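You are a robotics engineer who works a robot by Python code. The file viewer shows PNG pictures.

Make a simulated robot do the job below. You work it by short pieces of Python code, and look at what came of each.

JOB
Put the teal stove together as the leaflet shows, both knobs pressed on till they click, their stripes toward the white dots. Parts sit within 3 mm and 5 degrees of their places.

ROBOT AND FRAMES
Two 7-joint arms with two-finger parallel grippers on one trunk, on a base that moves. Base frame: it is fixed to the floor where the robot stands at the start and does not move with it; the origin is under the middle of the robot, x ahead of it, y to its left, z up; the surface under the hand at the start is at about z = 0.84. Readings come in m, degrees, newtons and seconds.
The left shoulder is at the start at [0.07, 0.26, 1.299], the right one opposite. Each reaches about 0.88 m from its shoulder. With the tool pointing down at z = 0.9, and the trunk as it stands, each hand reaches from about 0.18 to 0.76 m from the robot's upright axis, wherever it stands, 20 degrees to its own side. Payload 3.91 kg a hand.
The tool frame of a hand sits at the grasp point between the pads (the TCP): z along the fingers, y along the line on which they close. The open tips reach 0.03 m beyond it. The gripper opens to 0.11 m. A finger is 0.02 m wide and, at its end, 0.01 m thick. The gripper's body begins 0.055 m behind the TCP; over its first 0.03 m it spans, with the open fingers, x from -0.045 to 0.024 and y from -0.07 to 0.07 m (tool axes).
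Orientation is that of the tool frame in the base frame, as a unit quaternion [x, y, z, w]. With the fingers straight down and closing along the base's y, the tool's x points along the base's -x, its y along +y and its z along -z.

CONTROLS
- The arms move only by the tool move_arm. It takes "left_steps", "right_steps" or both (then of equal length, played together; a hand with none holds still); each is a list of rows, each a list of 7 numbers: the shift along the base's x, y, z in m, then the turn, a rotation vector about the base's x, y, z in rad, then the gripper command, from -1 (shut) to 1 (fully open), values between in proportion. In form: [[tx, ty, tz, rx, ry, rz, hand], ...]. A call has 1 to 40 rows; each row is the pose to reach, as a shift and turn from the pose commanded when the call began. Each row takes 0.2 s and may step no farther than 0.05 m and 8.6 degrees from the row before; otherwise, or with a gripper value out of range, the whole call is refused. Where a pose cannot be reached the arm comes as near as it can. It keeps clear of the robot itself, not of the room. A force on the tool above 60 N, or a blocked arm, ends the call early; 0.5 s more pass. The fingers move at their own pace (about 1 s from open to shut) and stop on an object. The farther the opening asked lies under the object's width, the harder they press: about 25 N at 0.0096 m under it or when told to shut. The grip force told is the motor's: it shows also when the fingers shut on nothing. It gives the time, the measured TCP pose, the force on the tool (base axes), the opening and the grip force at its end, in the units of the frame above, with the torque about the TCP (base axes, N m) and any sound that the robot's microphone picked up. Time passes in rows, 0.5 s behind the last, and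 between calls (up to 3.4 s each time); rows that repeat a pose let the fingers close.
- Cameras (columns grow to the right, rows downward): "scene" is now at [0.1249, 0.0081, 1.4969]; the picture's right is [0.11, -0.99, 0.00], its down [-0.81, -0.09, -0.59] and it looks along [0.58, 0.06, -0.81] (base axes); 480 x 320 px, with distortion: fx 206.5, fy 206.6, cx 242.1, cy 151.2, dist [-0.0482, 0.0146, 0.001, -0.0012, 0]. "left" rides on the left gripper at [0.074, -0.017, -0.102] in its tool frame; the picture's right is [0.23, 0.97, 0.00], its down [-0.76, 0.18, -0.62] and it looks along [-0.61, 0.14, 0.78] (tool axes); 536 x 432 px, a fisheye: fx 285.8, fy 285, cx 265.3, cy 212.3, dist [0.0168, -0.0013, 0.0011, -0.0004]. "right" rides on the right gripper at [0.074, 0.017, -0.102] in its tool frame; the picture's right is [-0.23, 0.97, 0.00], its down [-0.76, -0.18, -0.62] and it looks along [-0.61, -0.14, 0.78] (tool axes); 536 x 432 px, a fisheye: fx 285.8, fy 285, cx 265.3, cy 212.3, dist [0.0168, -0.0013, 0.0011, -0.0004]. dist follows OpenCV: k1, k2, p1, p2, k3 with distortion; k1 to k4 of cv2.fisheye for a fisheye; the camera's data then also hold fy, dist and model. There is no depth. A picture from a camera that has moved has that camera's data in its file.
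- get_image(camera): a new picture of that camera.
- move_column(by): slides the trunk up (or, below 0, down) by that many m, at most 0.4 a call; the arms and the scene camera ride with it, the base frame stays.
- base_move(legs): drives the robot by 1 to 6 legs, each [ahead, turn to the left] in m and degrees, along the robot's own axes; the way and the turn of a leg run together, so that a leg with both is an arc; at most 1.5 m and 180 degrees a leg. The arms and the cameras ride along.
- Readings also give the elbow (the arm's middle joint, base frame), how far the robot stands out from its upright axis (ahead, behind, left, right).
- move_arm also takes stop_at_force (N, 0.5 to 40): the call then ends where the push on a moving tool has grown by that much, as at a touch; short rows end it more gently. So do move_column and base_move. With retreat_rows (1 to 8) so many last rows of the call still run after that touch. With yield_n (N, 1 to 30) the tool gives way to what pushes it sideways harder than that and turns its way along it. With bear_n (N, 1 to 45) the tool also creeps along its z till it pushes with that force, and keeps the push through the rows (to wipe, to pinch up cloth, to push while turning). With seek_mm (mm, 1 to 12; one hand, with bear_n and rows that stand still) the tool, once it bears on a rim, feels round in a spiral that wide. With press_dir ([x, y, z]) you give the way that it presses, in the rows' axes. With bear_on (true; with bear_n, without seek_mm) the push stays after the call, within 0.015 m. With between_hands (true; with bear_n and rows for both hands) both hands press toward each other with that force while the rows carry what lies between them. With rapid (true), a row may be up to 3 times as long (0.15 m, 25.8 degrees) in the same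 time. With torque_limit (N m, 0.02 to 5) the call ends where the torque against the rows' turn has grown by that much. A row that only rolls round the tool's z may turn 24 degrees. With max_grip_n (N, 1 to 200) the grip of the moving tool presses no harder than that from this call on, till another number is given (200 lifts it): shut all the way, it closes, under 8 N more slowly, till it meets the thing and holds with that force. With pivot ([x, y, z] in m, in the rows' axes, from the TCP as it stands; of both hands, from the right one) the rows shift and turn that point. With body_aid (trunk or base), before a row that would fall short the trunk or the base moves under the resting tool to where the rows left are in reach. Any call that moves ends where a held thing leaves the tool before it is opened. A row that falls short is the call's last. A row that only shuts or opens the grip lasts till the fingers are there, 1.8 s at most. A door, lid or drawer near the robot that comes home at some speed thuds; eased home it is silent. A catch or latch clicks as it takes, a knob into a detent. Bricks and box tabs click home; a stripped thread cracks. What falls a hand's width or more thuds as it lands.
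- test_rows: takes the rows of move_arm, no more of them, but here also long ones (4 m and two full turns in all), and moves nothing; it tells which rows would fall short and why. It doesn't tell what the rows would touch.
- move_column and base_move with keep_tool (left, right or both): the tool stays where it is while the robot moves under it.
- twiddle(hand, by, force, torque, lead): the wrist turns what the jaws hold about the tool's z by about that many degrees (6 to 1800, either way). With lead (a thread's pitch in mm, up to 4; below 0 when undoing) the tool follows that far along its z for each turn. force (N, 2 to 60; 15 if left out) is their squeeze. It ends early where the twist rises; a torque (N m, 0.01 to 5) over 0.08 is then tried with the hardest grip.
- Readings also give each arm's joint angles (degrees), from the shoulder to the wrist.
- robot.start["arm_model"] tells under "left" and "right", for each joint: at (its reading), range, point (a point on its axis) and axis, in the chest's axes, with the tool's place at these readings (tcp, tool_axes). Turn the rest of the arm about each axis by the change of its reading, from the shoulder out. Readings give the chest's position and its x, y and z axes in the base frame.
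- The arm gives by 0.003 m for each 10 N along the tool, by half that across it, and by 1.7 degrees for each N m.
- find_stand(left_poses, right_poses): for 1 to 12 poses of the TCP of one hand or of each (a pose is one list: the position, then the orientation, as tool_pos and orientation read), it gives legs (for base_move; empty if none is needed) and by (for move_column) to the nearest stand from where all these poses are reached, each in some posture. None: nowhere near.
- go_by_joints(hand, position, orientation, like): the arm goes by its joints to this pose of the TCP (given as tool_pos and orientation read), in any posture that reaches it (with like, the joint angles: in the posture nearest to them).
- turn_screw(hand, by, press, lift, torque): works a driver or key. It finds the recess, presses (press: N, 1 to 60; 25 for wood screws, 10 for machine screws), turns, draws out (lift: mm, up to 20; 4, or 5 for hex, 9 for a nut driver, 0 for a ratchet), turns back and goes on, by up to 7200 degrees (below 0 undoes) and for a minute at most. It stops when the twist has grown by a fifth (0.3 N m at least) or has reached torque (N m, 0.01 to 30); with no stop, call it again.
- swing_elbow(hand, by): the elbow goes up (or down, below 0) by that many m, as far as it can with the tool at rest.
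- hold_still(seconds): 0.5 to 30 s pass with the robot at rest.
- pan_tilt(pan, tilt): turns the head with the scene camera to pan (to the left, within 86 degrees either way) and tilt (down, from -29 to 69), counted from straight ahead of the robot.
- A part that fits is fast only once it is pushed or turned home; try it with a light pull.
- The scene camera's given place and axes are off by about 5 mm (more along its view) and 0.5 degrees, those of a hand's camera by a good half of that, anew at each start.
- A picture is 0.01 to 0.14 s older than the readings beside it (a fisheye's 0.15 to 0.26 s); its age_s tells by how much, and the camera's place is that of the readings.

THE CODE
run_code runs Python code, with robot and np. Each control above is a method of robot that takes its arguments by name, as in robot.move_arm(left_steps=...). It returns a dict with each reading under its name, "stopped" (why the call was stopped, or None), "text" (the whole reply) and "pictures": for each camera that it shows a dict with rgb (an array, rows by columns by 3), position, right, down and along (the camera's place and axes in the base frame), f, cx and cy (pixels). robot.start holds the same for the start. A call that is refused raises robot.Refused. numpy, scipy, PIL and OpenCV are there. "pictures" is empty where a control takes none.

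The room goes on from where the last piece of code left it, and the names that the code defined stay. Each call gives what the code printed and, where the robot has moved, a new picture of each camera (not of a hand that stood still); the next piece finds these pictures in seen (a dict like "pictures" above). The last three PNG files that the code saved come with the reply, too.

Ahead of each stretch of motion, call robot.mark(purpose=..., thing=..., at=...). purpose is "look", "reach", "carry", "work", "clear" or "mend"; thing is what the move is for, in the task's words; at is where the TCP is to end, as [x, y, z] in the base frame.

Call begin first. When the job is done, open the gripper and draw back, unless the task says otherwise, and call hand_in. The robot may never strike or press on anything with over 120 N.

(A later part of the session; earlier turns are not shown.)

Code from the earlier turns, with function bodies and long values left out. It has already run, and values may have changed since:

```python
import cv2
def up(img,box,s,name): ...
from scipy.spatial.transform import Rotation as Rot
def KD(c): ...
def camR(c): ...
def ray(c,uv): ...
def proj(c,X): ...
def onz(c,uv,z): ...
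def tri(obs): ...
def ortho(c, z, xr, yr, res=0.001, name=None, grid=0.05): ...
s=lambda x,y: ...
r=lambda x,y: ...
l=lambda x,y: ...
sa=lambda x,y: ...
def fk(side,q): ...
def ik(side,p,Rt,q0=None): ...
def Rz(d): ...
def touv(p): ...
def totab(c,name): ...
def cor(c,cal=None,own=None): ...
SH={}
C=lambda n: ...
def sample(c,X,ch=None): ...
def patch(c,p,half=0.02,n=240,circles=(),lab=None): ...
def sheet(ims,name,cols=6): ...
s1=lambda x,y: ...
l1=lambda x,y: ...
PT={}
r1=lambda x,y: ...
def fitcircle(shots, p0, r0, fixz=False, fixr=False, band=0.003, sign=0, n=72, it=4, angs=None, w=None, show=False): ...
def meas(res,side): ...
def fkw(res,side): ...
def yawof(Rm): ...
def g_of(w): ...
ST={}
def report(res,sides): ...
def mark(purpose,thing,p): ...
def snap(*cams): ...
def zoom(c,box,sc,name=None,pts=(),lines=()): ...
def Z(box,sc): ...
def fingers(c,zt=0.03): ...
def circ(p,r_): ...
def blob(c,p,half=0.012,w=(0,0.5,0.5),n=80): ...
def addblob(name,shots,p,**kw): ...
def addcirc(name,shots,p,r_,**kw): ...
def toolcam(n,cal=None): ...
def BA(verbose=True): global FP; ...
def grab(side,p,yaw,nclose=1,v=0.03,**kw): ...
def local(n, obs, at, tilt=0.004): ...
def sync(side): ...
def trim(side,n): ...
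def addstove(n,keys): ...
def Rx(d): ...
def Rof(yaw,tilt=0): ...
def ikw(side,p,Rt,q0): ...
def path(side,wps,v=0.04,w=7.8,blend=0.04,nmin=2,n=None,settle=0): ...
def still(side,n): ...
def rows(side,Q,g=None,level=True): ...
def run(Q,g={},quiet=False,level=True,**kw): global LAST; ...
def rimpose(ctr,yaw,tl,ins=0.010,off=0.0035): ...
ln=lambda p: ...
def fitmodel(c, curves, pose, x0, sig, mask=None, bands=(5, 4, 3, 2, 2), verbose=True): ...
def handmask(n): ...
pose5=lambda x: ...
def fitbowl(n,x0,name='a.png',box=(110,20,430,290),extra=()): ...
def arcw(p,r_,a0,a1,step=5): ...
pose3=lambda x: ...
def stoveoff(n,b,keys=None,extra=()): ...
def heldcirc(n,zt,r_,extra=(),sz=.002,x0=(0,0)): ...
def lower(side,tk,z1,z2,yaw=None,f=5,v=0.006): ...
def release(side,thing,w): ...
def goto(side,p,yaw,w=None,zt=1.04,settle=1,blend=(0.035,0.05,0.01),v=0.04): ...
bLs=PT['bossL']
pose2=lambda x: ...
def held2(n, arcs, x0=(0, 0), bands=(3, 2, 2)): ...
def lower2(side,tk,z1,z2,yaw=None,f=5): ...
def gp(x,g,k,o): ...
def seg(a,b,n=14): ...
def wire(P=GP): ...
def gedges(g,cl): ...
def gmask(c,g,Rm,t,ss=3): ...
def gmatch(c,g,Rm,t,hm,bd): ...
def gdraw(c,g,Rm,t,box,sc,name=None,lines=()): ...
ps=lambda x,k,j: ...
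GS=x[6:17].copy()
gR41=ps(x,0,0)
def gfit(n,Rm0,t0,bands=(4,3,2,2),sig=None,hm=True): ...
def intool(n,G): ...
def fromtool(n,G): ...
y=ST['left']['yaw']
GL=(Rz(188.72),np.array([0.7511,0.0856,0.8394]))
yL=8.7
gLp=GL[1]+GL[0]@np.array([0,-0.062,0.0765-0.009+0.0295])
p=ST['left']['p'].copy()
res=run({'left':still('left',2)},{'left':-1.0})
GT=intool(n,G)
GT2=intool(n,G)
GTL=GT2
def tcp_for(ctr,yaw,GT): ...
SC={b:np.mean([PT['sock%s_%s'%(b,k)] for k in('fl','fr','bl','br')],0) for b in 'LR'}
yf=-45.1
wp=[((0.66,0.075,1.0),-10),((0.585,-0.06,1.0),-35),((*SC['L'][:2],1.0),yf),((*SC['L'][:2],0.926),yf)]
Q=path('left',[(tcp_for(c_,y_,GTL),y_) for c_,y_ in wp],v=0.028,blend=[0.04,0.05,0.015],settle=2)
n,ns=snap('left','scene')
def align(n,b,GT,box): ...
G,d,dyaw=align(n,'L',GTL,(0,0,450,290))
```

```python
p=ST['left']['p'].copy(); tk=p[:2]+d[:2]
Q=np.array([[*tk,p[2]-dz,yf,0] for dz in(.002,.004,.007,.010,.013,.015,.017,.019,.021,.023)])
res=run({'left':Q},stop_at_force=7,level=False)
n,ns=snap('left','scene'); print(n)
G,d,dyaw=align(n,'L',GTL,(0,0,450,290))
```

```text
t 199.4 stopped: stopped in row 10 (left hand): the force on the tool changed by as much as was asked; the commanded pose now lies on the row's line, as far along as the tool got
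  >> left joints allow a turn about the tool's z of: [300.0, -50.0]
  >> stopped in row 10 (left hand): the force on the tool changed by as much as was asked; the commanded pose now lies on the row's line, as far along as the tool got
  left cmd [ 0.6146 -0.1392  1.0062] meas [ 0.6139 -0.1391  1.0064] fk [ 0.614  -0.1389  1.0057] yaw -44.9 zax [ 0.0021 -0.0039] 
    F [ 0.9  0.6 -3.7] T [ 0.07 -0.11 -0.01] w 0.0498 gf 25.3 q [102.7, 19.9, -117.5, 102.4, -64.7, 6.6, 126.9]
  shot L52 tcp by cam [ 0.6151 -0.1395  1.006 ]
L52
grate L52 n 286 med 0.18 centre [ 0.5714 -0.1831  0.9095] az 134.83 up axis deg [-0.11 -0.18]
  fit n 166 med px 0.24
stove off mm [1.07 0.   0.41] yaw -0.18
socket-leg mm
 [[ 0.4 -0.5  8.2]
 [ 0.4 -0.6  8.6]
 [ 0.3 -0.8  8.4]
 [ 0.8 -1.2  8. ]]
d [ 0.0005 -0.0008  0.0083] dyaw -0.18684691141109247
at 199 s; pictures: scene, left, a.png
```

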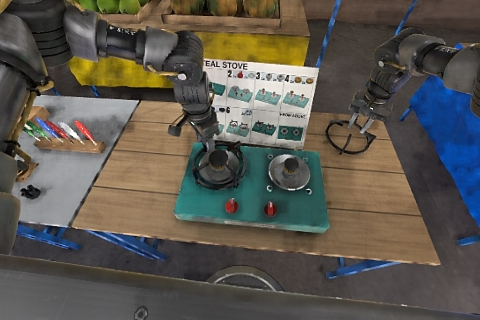

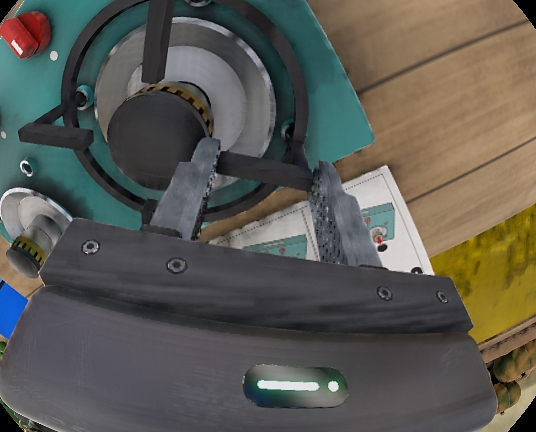

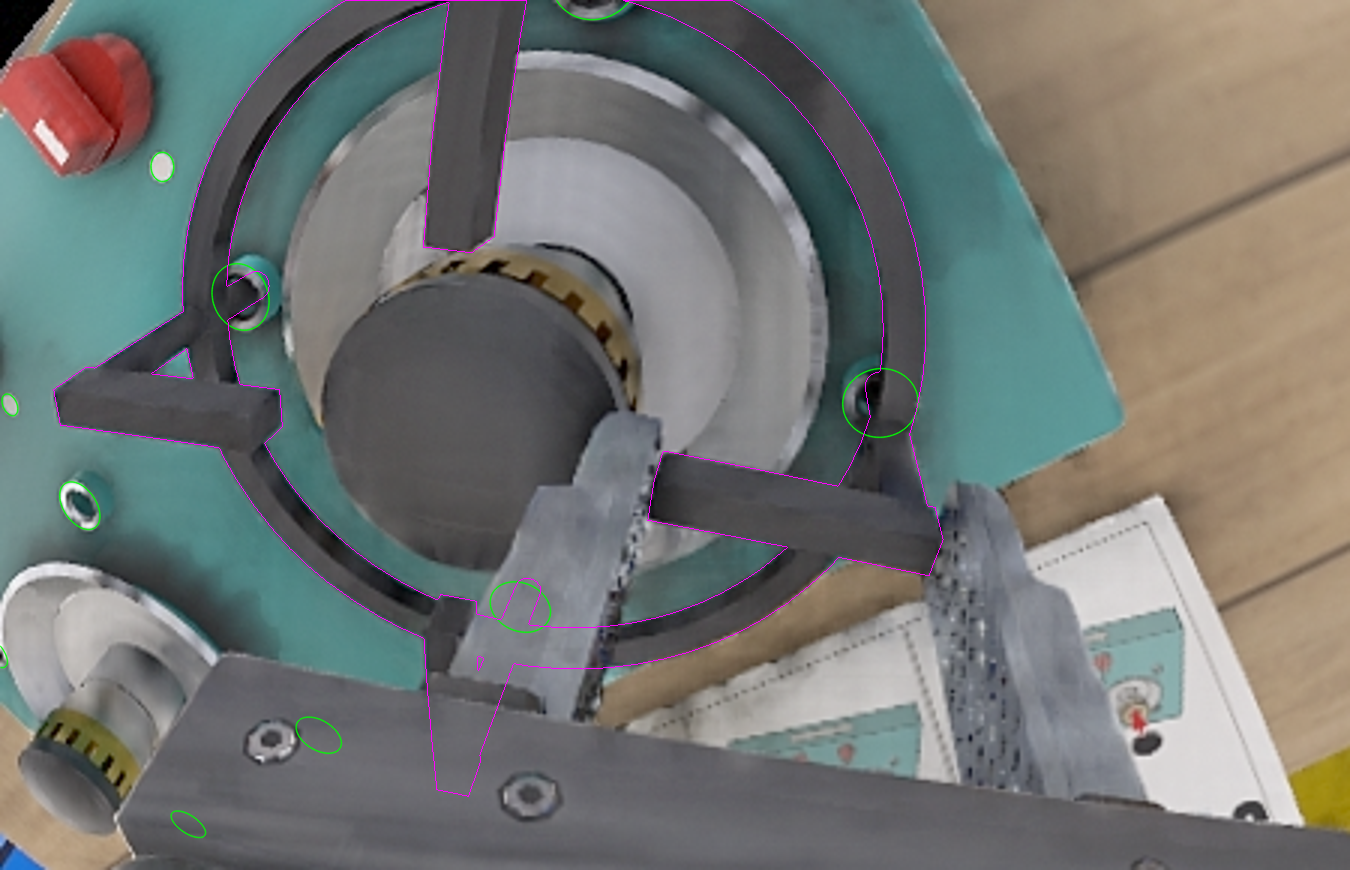

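```python
release('left','left grate',0.059)
p=ST['left']['p'].copy(); rest=np.array([0.53,-0.03,1.12])
mark('clear','left grate',rest)
Q=path('left',[(p+[0,0,0.07],yf),(rest,yf)],v=0.03,blend=0.03)
run({'left':Q},{'left':np.where(np.arange(len(Q))<3,ST['left']['g'],1.0)})
n=snap('right')[0]; G=gfit(n,*gR41,sig=np.r_[[.003]*3,.001,.001,.02])
sync('right'); ST['right']['p']=SH[n]['tcp'].copy(); yR=-25.0
gRp=G[1]+G[0]@np.array([0,0.062,0.097]); print(gRp)
mark('reach','right grate',gRp)
Q=path('right',[((*gRp[:2],0.982),yR),(gRp,yR)],v=0.022,blend=0.018,settle=2)
run({'right':Q},{'right':g_of(0.072)})
n=snap('right')[0]; G=gfit(n,*G); GT=intool(n,G); print(GT[1])
assert abs(GT[1][0])<0.003 and abs(GT[1][1]-0.062)<0.003 and abs(GT[1][2]-0.097)<0.002
res=run({'right':still('right',2)},{'right':-1.0})
assert 0.046<res['right_gripper_width']<0.052
n=snap('right')[0]; G=gfit(n,*G); GT=intool(n,G); print(GT[1])
mark('carry','right grate',np.r_[SC['R'][:2]+0.062*np.array([.7071,-.7071]),1.006])
run({'right':path('right',[(gRp+[0,0,0.025],yR),(gRp+[-0.05,0,0.05],yR+10)],v=0.02,blend=0.012,settle=1)})
n,nl,ns=snap('right','left','scene'); G=gfit(n,*fromtool(n,GT)); GTR=intool(n,G); print(GTR[1],np.degrees(Rot.from_matrix(GTR[0]@GT[0].T).as_rotvec()))
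gdraw(C(n),GS,*G,(130,0,536,280),3,'a.png')
```

```text
t 203.0 stopped: None
  >> left joints allow a turn about the tool's z of: [300.0, -40.0]
  left cmd [ 0.53 -0.03  1.12] meas [ 0.5283 -0.03    1.1196] fk [ 0.5282 -0.0295  1.1182] yaw -44.9 zax [0.0028 0.0005] 
    F [-0.3  0.6 -0.4] T [0.   0.01 0.  ] w 0.1095 gf 0.0 q [122.4, 39.7, -118.7, 128.4, -69.5, 14.9, 130.9]
  shot R53 tcp by cam [ 0.7497 -0.6453  0.9853]
grate R53 n 292 med 0.20 centre [ 0.7953 -0.6642  0.8378] az 155.01 up axis deg [ 0.02 -0.04]
[ 0.7691 -0.7205  0.9347]
t 205.4 stopped: None
  >> right joints allow a turn about the tool's z of: [40.0, -320.0]
  right cmd [ 0.7691 -0.7205  0.9347] meas [ 0.7701 -0.7186  0.9354] fk [ 0.7699 -0.72    0.9357] yaw -25.0 zax [ 0.0036 -0.0017] 
    F [-0.1  0.7 -0.1] T [-0.   -0.01 -0.05] w 0.072 gf 0.1 q [85.7, 17.2, -135.0, 24.5, -62.0, 38.5, 133.4]
  shot R54 tcp by cam [ 0.7688 -0.7203  0.9346]
grate R54 n 318 med 0.19 centre [ 0.7956 -0.6638  0.8376] az 155.15 up axis deg [0.08 0.04]
[0.0003 0.0615 0.0974]
t 206.6 stopped: None
  >> right joints allow a turn about the tool's z of: [40.0, -320.0]
  right cmd [ 0.7691 -0.7205  0.9347] meas [ 0.7701 -0.7187  0.9352] fk [ 0.7697 -0.7197  0.9352] yaw -25.1 zax [ 0.0036 -0.0017] 
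    F [-1.5  0.7  0.9] T [-0.04  0.14  0.04] w 0.0499 gf 24.7 q [85.6, 17.1, -135.1, 24.3, -62.0, 38.7, 133.4]
  shot R55 tcp by cam [ 0.768  -0.7201  0.9357]
grate R55 n 294 med 0.19 centre [ 0.7952 -0.663   0.8386] az 155.10 up axis deg [-0.02 -0.06]
[0.0007 0.0622 0.0969]
t 208.5 stopped: None
  >> right joints allow a turn about the tool's z of: [50.0, -320.0]
  right cmd [ 0.7191 -0.7205  0.9847] meas [ 0.7201 -0.7199  0.9856] fk [ 0.7194 -0.7221  0.9851] yaw -14.8 zax [-0.0014 -0.0038] 
    F [-0.2 -1.  -5.1] T [-0.28  0.09  0.02] w 0.0499 gf 25.1 q [96.4, 34.2, -119.6, 60.0, -69.9, 17.0, 131.7]
  shot R56 tcp by cam [ 0.719  -0.7218  0.9847]
  shot L56 tcp by cam [ 0.5287 -0.0304  1.1193]
grate R56 n 301 med 0.19 centre [ 0.7345 -0.6615  0.8879] az 165.15 up axis deg [0.42 0.21]
[0.0007 0.0616 0.0971] [0.1462 0.0957 0.2706]
at 209 s; pictures: scene, right, left, a.png
```

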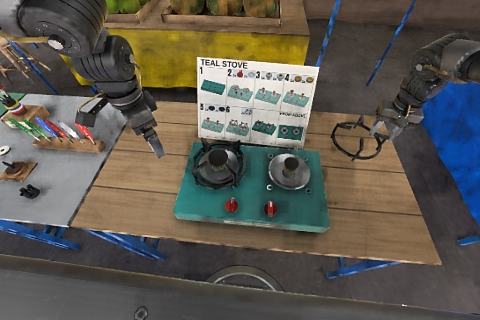

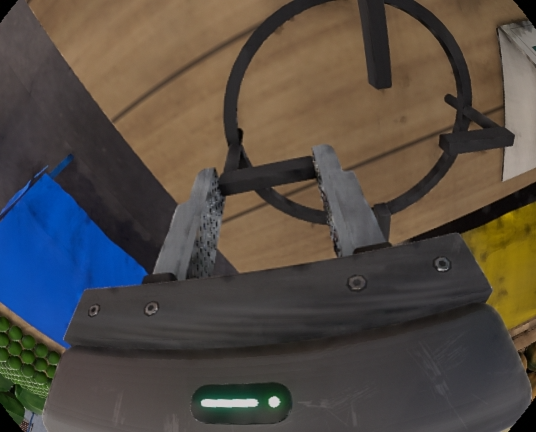

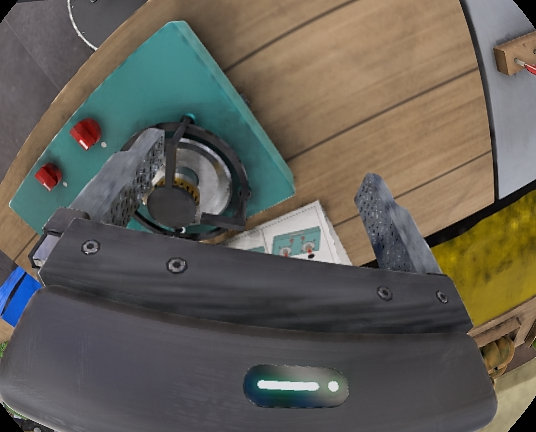

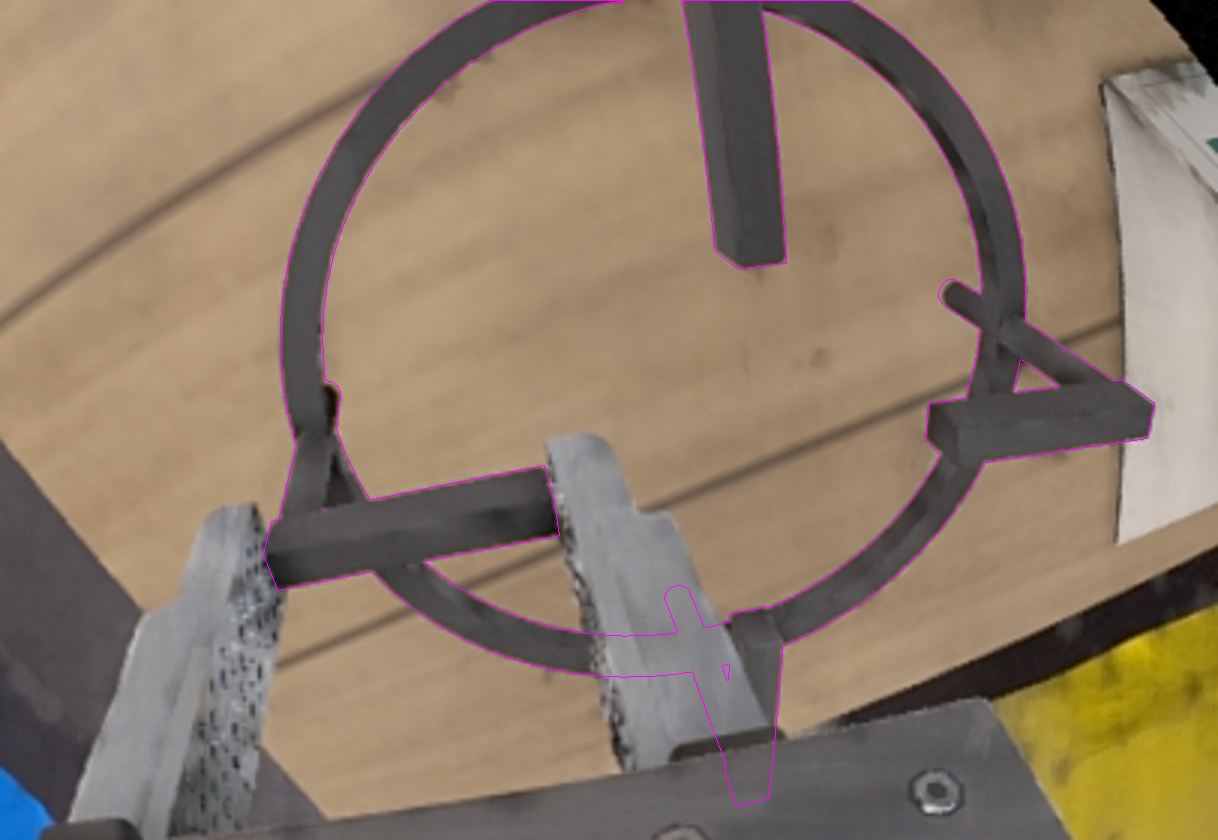

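```python
yf=44.7
wp=[((0.68,-0.655,1.0),0),((0.585,-0.53,1.0),32),((*SC['R'][:2],1.0),yf),((*SC['R'][:2],0.926),yf)]
Q=path('right',[(tcp_for(c_,y_,GTR),y_) for c_,y_ in wp],v=0.028,blend=[0.04,0.05,0.015],settle=2)
run({'right':Q})
n,ns=snap('right','scene'); print(n)
G,d,dyaw=align(n,'R',GTR,(86,0,536,290))
```

```text
t 213.2 stopped: None
  >> right joints allow a turn about the tool's z of: [50.0, -310.0]
  right cmd [ 0.6143 -0.4514  1.0231] meas [ 0.6167 -0.451   1.0235] fk [ 0.6145 -0.4506  1.0231] yaw 44.7 zax [0.0039 0.0007] 
    F [ 0.2  0.9 -5. ] T [-0.19 -0.18 -0.06] w 0.0499 gf 24.8 q [104.6, 18.1, -116.9, 101.4, -65.5, 9.1, 126.6]
  shot R57 tcp by cam [ 0.6146 -0.4507  1.0232]
R57
grate R57 n 293 med 0.20 centre [ 0.5723 -0.4072  0.9263] az 224.90 up axis deg [-0.24  0.22]
  fit n 227 med px 0.26
stove off mm [1.11 1.32 0.06] yaw 0.19
socket-leg mm
 [[-0.5  0.2 -8.8]
 [-0.5  0.6 -9.3]
 [-1.1  0.8 -8.9]
 [-1.   0.4 -8.3]]
d [-0.0008  0.0005 -0.0088] dyaw 0.22198948992923764
at 213 s; pictures: scene, right, a.png
```

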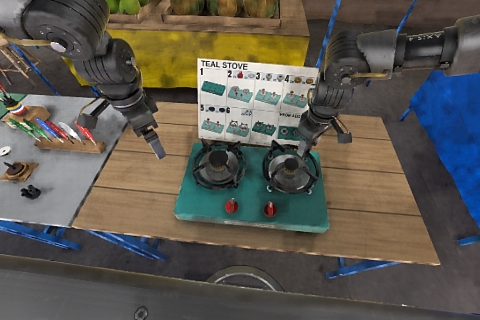

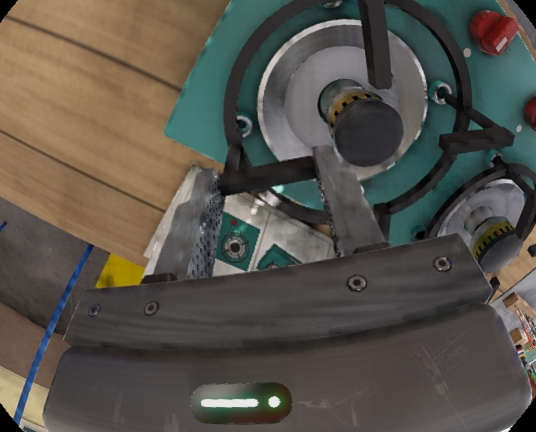

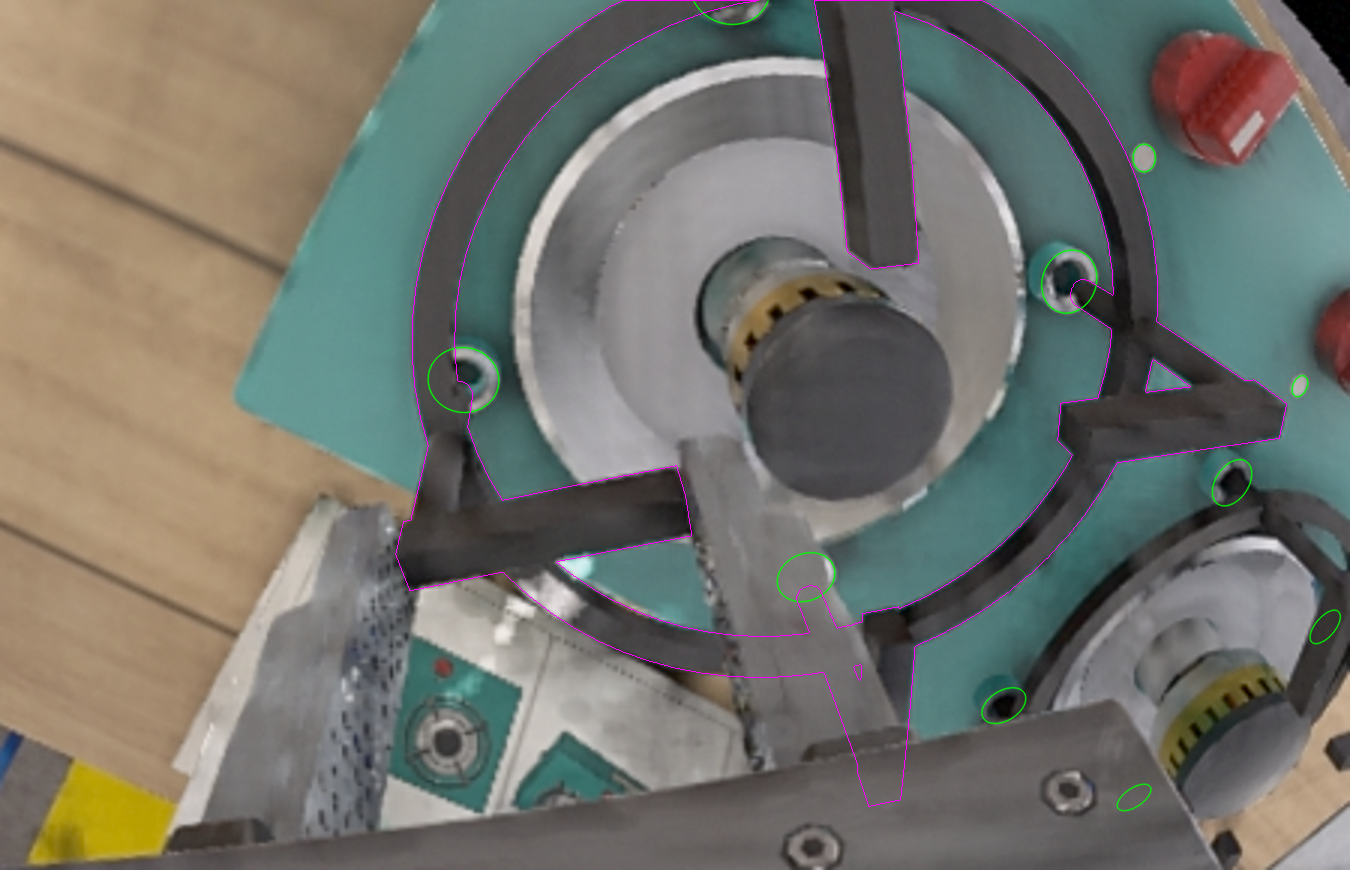

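```python
p=ST['right']['p'].copy(); tk=p[:2]+d[:2]+[0.0001,0.0001]; yf=44.85
Q=np.array([[*tk,p[2]-dz,yf,0] for dz in(.002,.004,.007,.010,.013,.015,.017,.019,.021,.023)])
res=run({'right':Q},stop_at_force=7,level=False)
n,ns=snap('right','scene'); print(n)
G,d,dyaw=align(n,'R',GTR,(86,0,536,290))
```

```text
t 215.7 stopped: stopped in row 10 (right hand): the force on the tool changed by as much as was asked; the commanded pose now lies on the row's line, as far along as the tool got
  >> right joints allow a turn about the tool's z of: [50.0, -300.0]
  >> stopped in row 10 (right hand): the force on the tool changed by as much as was asked; the commanded pose now lies on the row's line, as far along as the tool got
  right cmd [ 0.6139 -0.4513  1.005 ] meas [ 0.6144 -0.4517  1.0064] fk [ 0.6143 -0.451   1.0055] yaw 44.7 zax [0.0016 0.0023] 
    F [ 0.5 -0.3 -4.9] T [-0.21 -0.18 -0.05] w 0.0499 gf 25.0 q [102.5, 18.0, -117.3, 100.6, -64.8, 7.4, 126.0]
  shot R58 tcp by cam [ 0.6133 -0.4509  1.0035]
R58
grate R58 n 274 med 0.20 centre [ 0.5701 -0.4077  0.908 ] az 224.86 up axis deg [-0.03  0.13]
  fit n 165 med px 0.23
stove off mm [-0.38  0.17 -1.04] yaw 0.06
socket-leg mm
 [[ 0.1 -0.5  8.3]
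 [ 0.1 -0.2  8.2]
 [-0.3  0.1  8.5]
 [-0.2 -0.2  8.6]]
d [-0.0001 -0.0002  0.0084] dyaw 0.13915440802870224
at 216 s; pictures: scene, right, a.png
```

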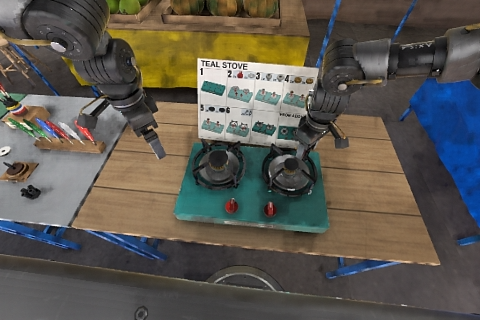

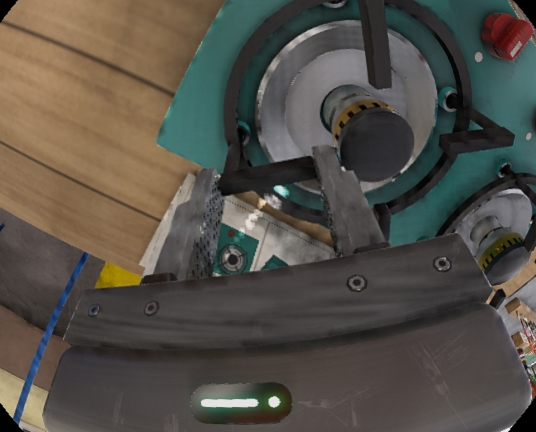

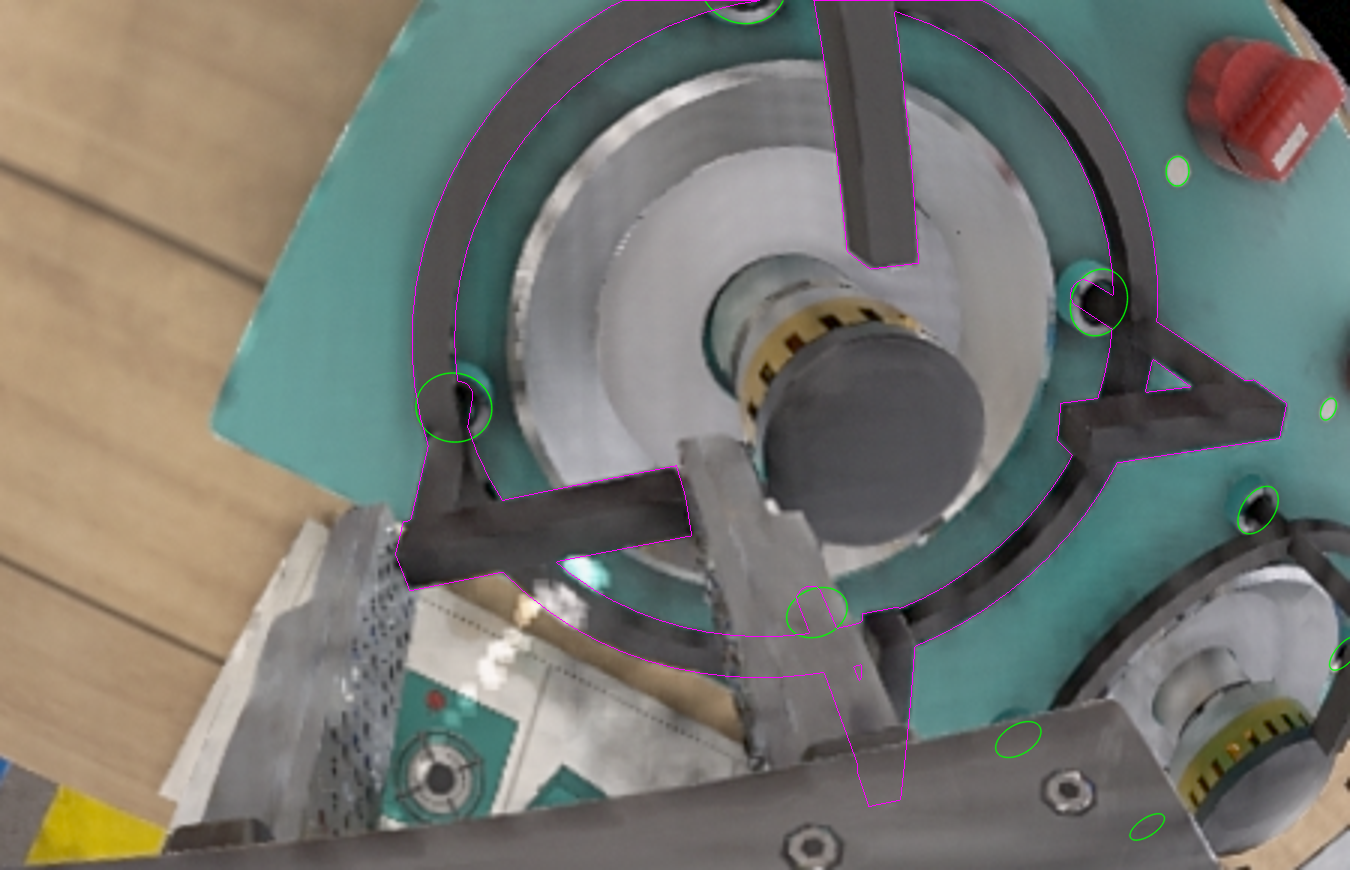

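```python
release('right','right grate',0.06)
p=ST['right']['p'].copy(); rest=np.array([0.52,-0.54,1.13])
mark('clear','right grate',rest)
Q=path('right',[(p+[0,0,0.07],yf),(rest,yf)],v=0.03,blend=0.03,settle=2)
run({'right':Q},{'right':np.where(np.arange(len(Q))<3,ST['right']['g'],1.0)})
nr,nl,ns=snap('right','left','scene'); print(nr)
gfit(nr,Rz(225),np.r_[SC['R'][:2],0.909],bands=(2,2)); gfit(nl,Rz(135),np.r_[SC['L'][:2],0.909],bands=(2,2))
for b,n in(('R','L40'),('L','R37')):
    c=C(n); so,_=stoveoff(n,b); az=np.degrees(np.arctan2(*(c['position']-SC[b])[1::-1]))
    x=fitmodel(c,[arcw((0,0,.0133),.0661,az-100,az+100,3),arcw((0,0,.016),.063,az-100,az+100,3),arcw((0,0,0),.0462,az-90,az+90,3)],pose5,np.r_[SC[b][:2]+so[:2],0.9125,0,0],np.r_[[.01]*3,.1,.1],handmask(n),bands=(3,2,2))
    print('bowl',b,np.round((x[:3]-so[:3]-np.r_[SC[b][:2],0.909])*1000,1),np.round(np.degrees(x[3:]),1))
for b,r_,sh in(('R',.022,['R57','R58',nr,'L52']),('L',.030,['L51','L52',nl,'R58'])):
    q=fitcircle(sh,np.r_[SC[b][:2],0.9735],r_,band=0.0015); print('cap',b,np.round((q[0]-np.r_[SC[b][:2],0.909])*1000,1),q[1:])
for k,sh in(('dotL',['R36','R37','L52',nl]),('dotR',['R32','R57','R58',nr])):
    for n in sh:
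        q=blob(C(n),np.array([0.4495,PT[k][1],0.9392]),half=0.008,w=(-0.3,0,1),n=80); print(k,n,np.round((q[0]-PT[k])[:2]*1000,1),round(q[1],1),q[2])
up(SH[ns]['rgb'],(165,120,345,240),8,'a.png')
zoom(C(nr),(200,0,536,290),4,'b.png'); zoom(C(nl),(0,0,336,290),4,'c.png')
```

```text
t 219.0 stopped: None
  >> right joints allow a turn about the tool's z of: [30.0, -300.0]
  right cmd [ 0.52 -0.54  1.13] meas [ 0.5207 -0.5398  1.1309] fk [ 0.5195 -0.5389  1.1308] yaw 44.7 zax [0.0016 0.0023] 
    F [-0.6  0.7 -0.1] T [0.02 0.02 0.01] w 0.11 gf 0.0 q [122.7, 35.6, -115.6, 128.9, -69.2, 16.9, 135.0]
  shot R59 tcp by cam [ 0.5183 -0.5389  1.1306]
  shot L59 tcp by cam [ 0.5293 -0.031   1.1191]
R59
grate R59 n 304 med 0.21 centre [ 0.5706 -0.407   0.9085] az 224.91 up axis deg [-0.02  0.15]
grate L59 n 208 med 0.23 centre [ 0.5707 -0.1829  0.9092] az 134.89 up axis deg [-0.06 -0.08]
  fit n 292 med px 0.23
stove off mm [0.45 0.74 0.88] yaw -0.10
  fit n 186 med px 0.31
bowl R [ 1.6 -1.   2.5] [0.6 0.1]
  fit n 146 med px 0.02
stove off mm [-0.15 -0.44  0.22] yaw 0.08
  fit n 176 med px 0.28
bowl L [0.5 1.7 2.6] [-0.6 -0.3]
cap R [-0.1  0.5 63.3] (0.02171, 0.3)
cap L [ 0.8 -0.  63.4] (0.02979, 0.39)
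dotL R36 [-18.   -0.5] 0.9 [0.0038 0.0136]
dotL R37 [-18.3  -0.4] 0.7 [0.0038 0.0135]
dotL L52 [-17.7  -0. ] 0.8 [0.0036 0.0132]
dotL L59 [-17.8   0.4] 1.1 [0.0033 0.013 ]
dotR R32 [-16.5  -0.3] 178.9 [0.0035 0.0125]
dotR R57 [-17.2   0.8] 179.5 [0.0037 0.0131]
dotR R58 [-18.1  -0.7] 0.3 [0.0033 0.013 ]
dotR R59 [-18.8   0.3] 0.2 [0.0033 0.0119]
at 219 s; pictures: scene, right, a.png, b.png, c.png
```

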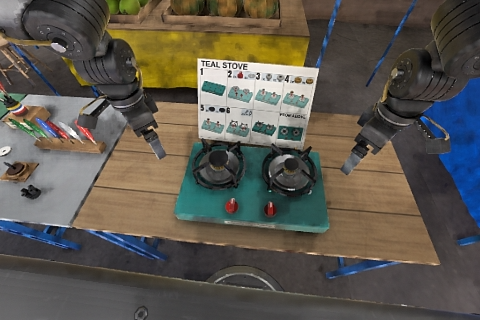

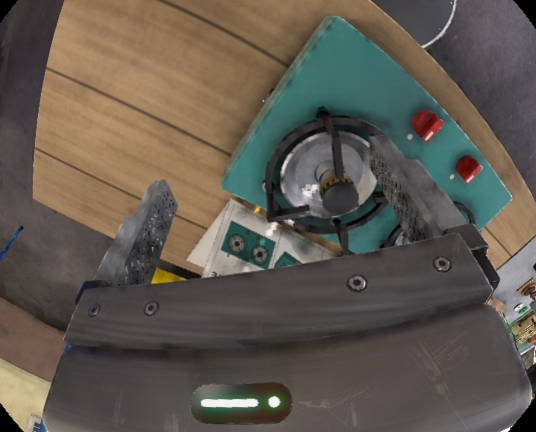

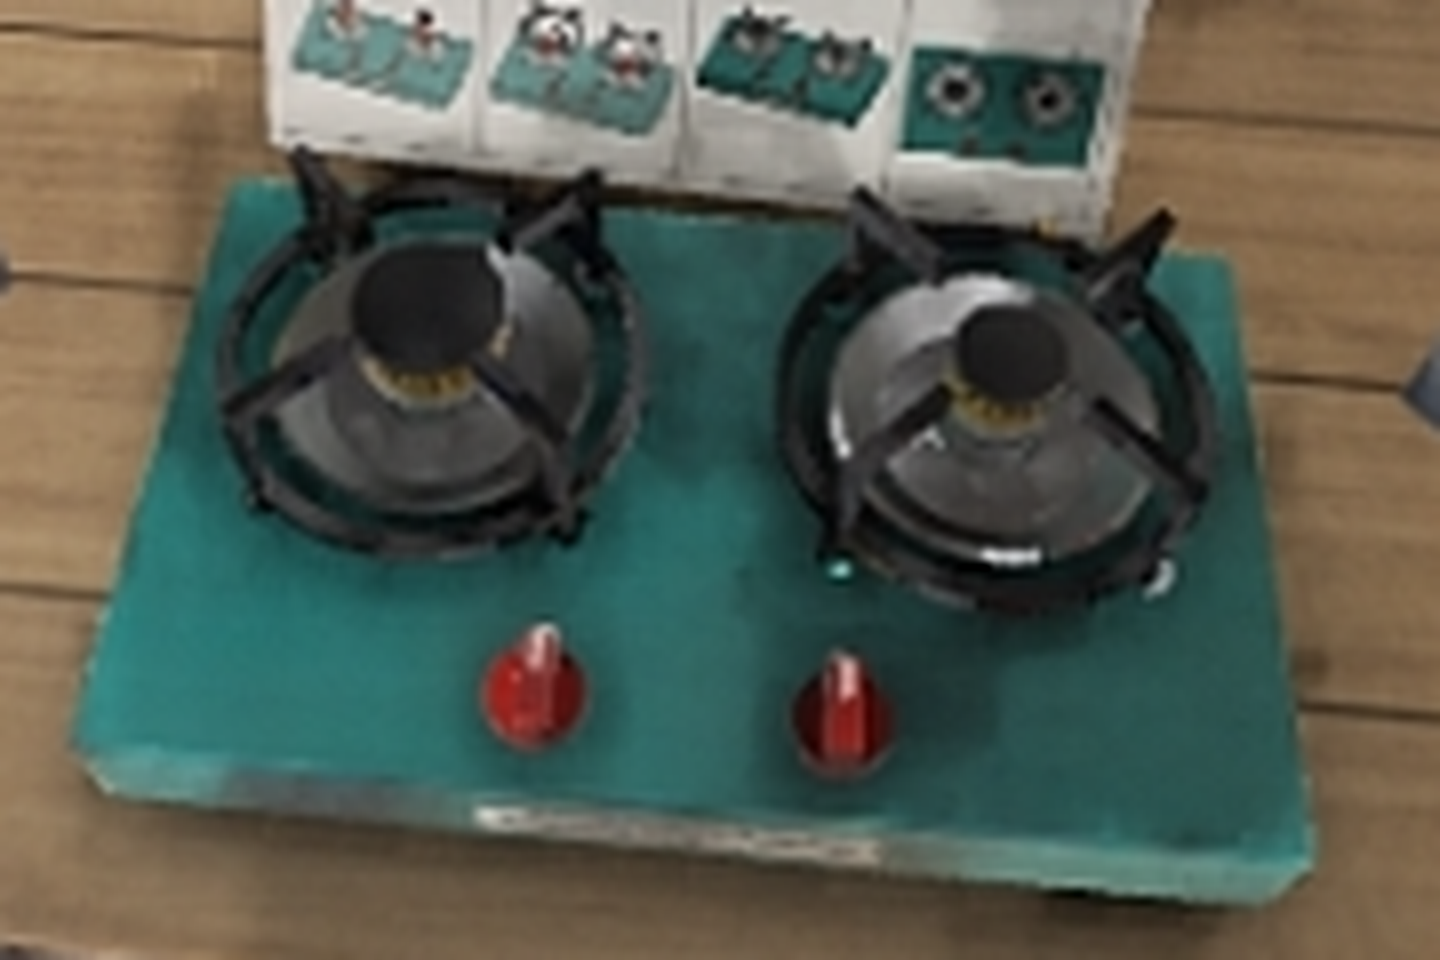

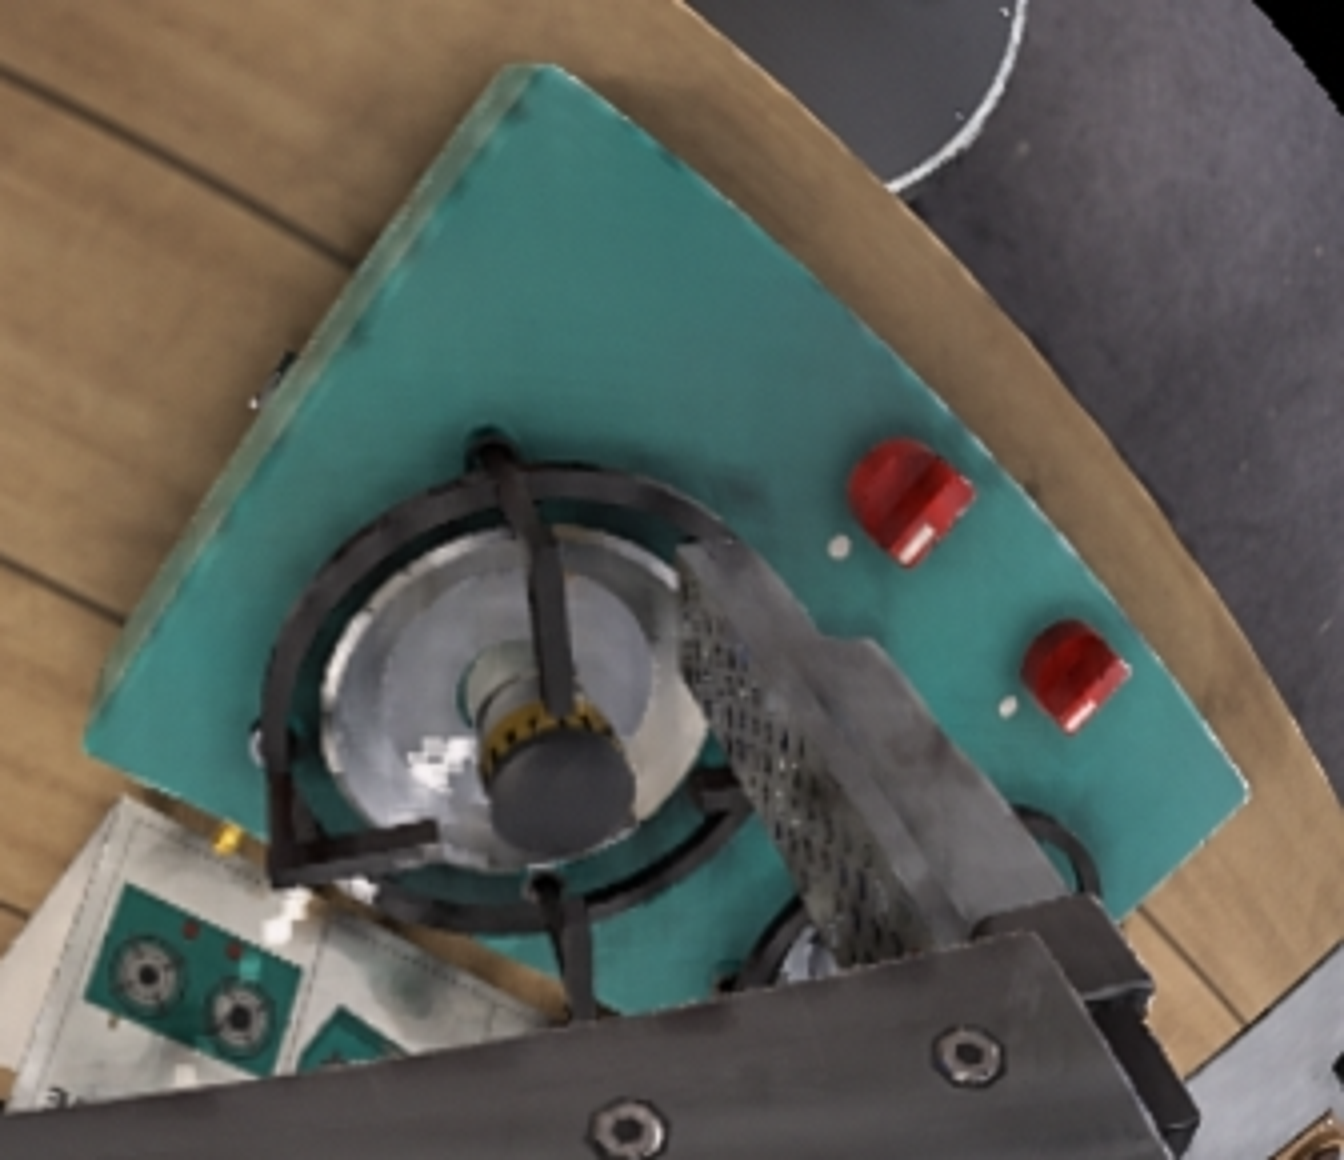

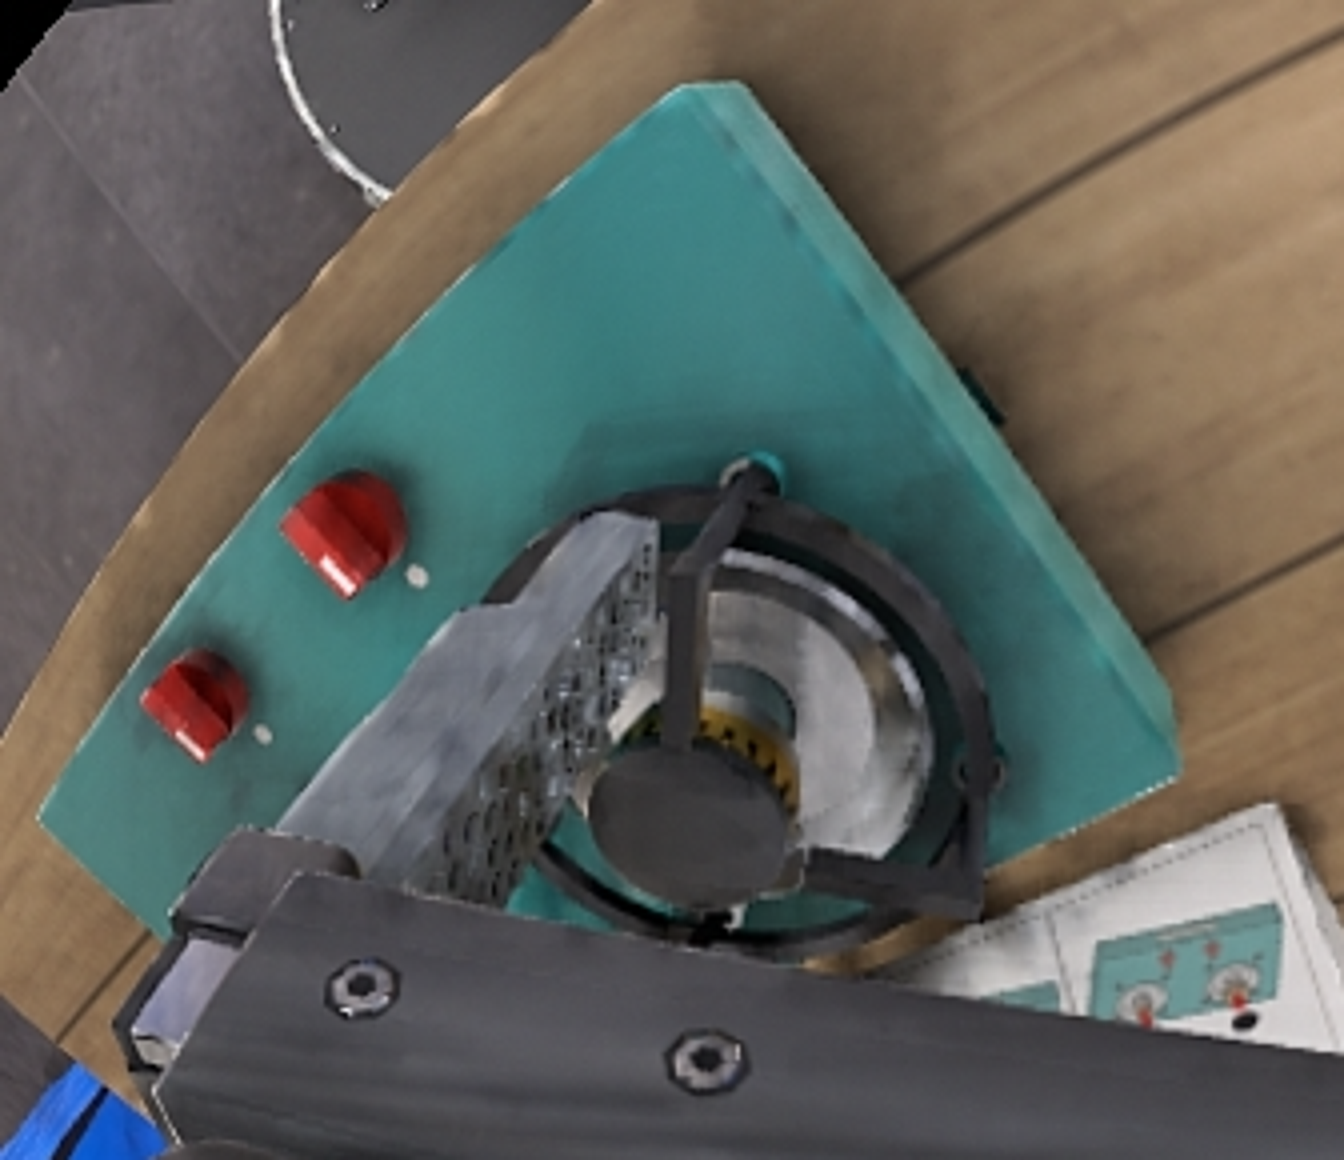

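Request:
hand_in()

```text
Handed in.
```

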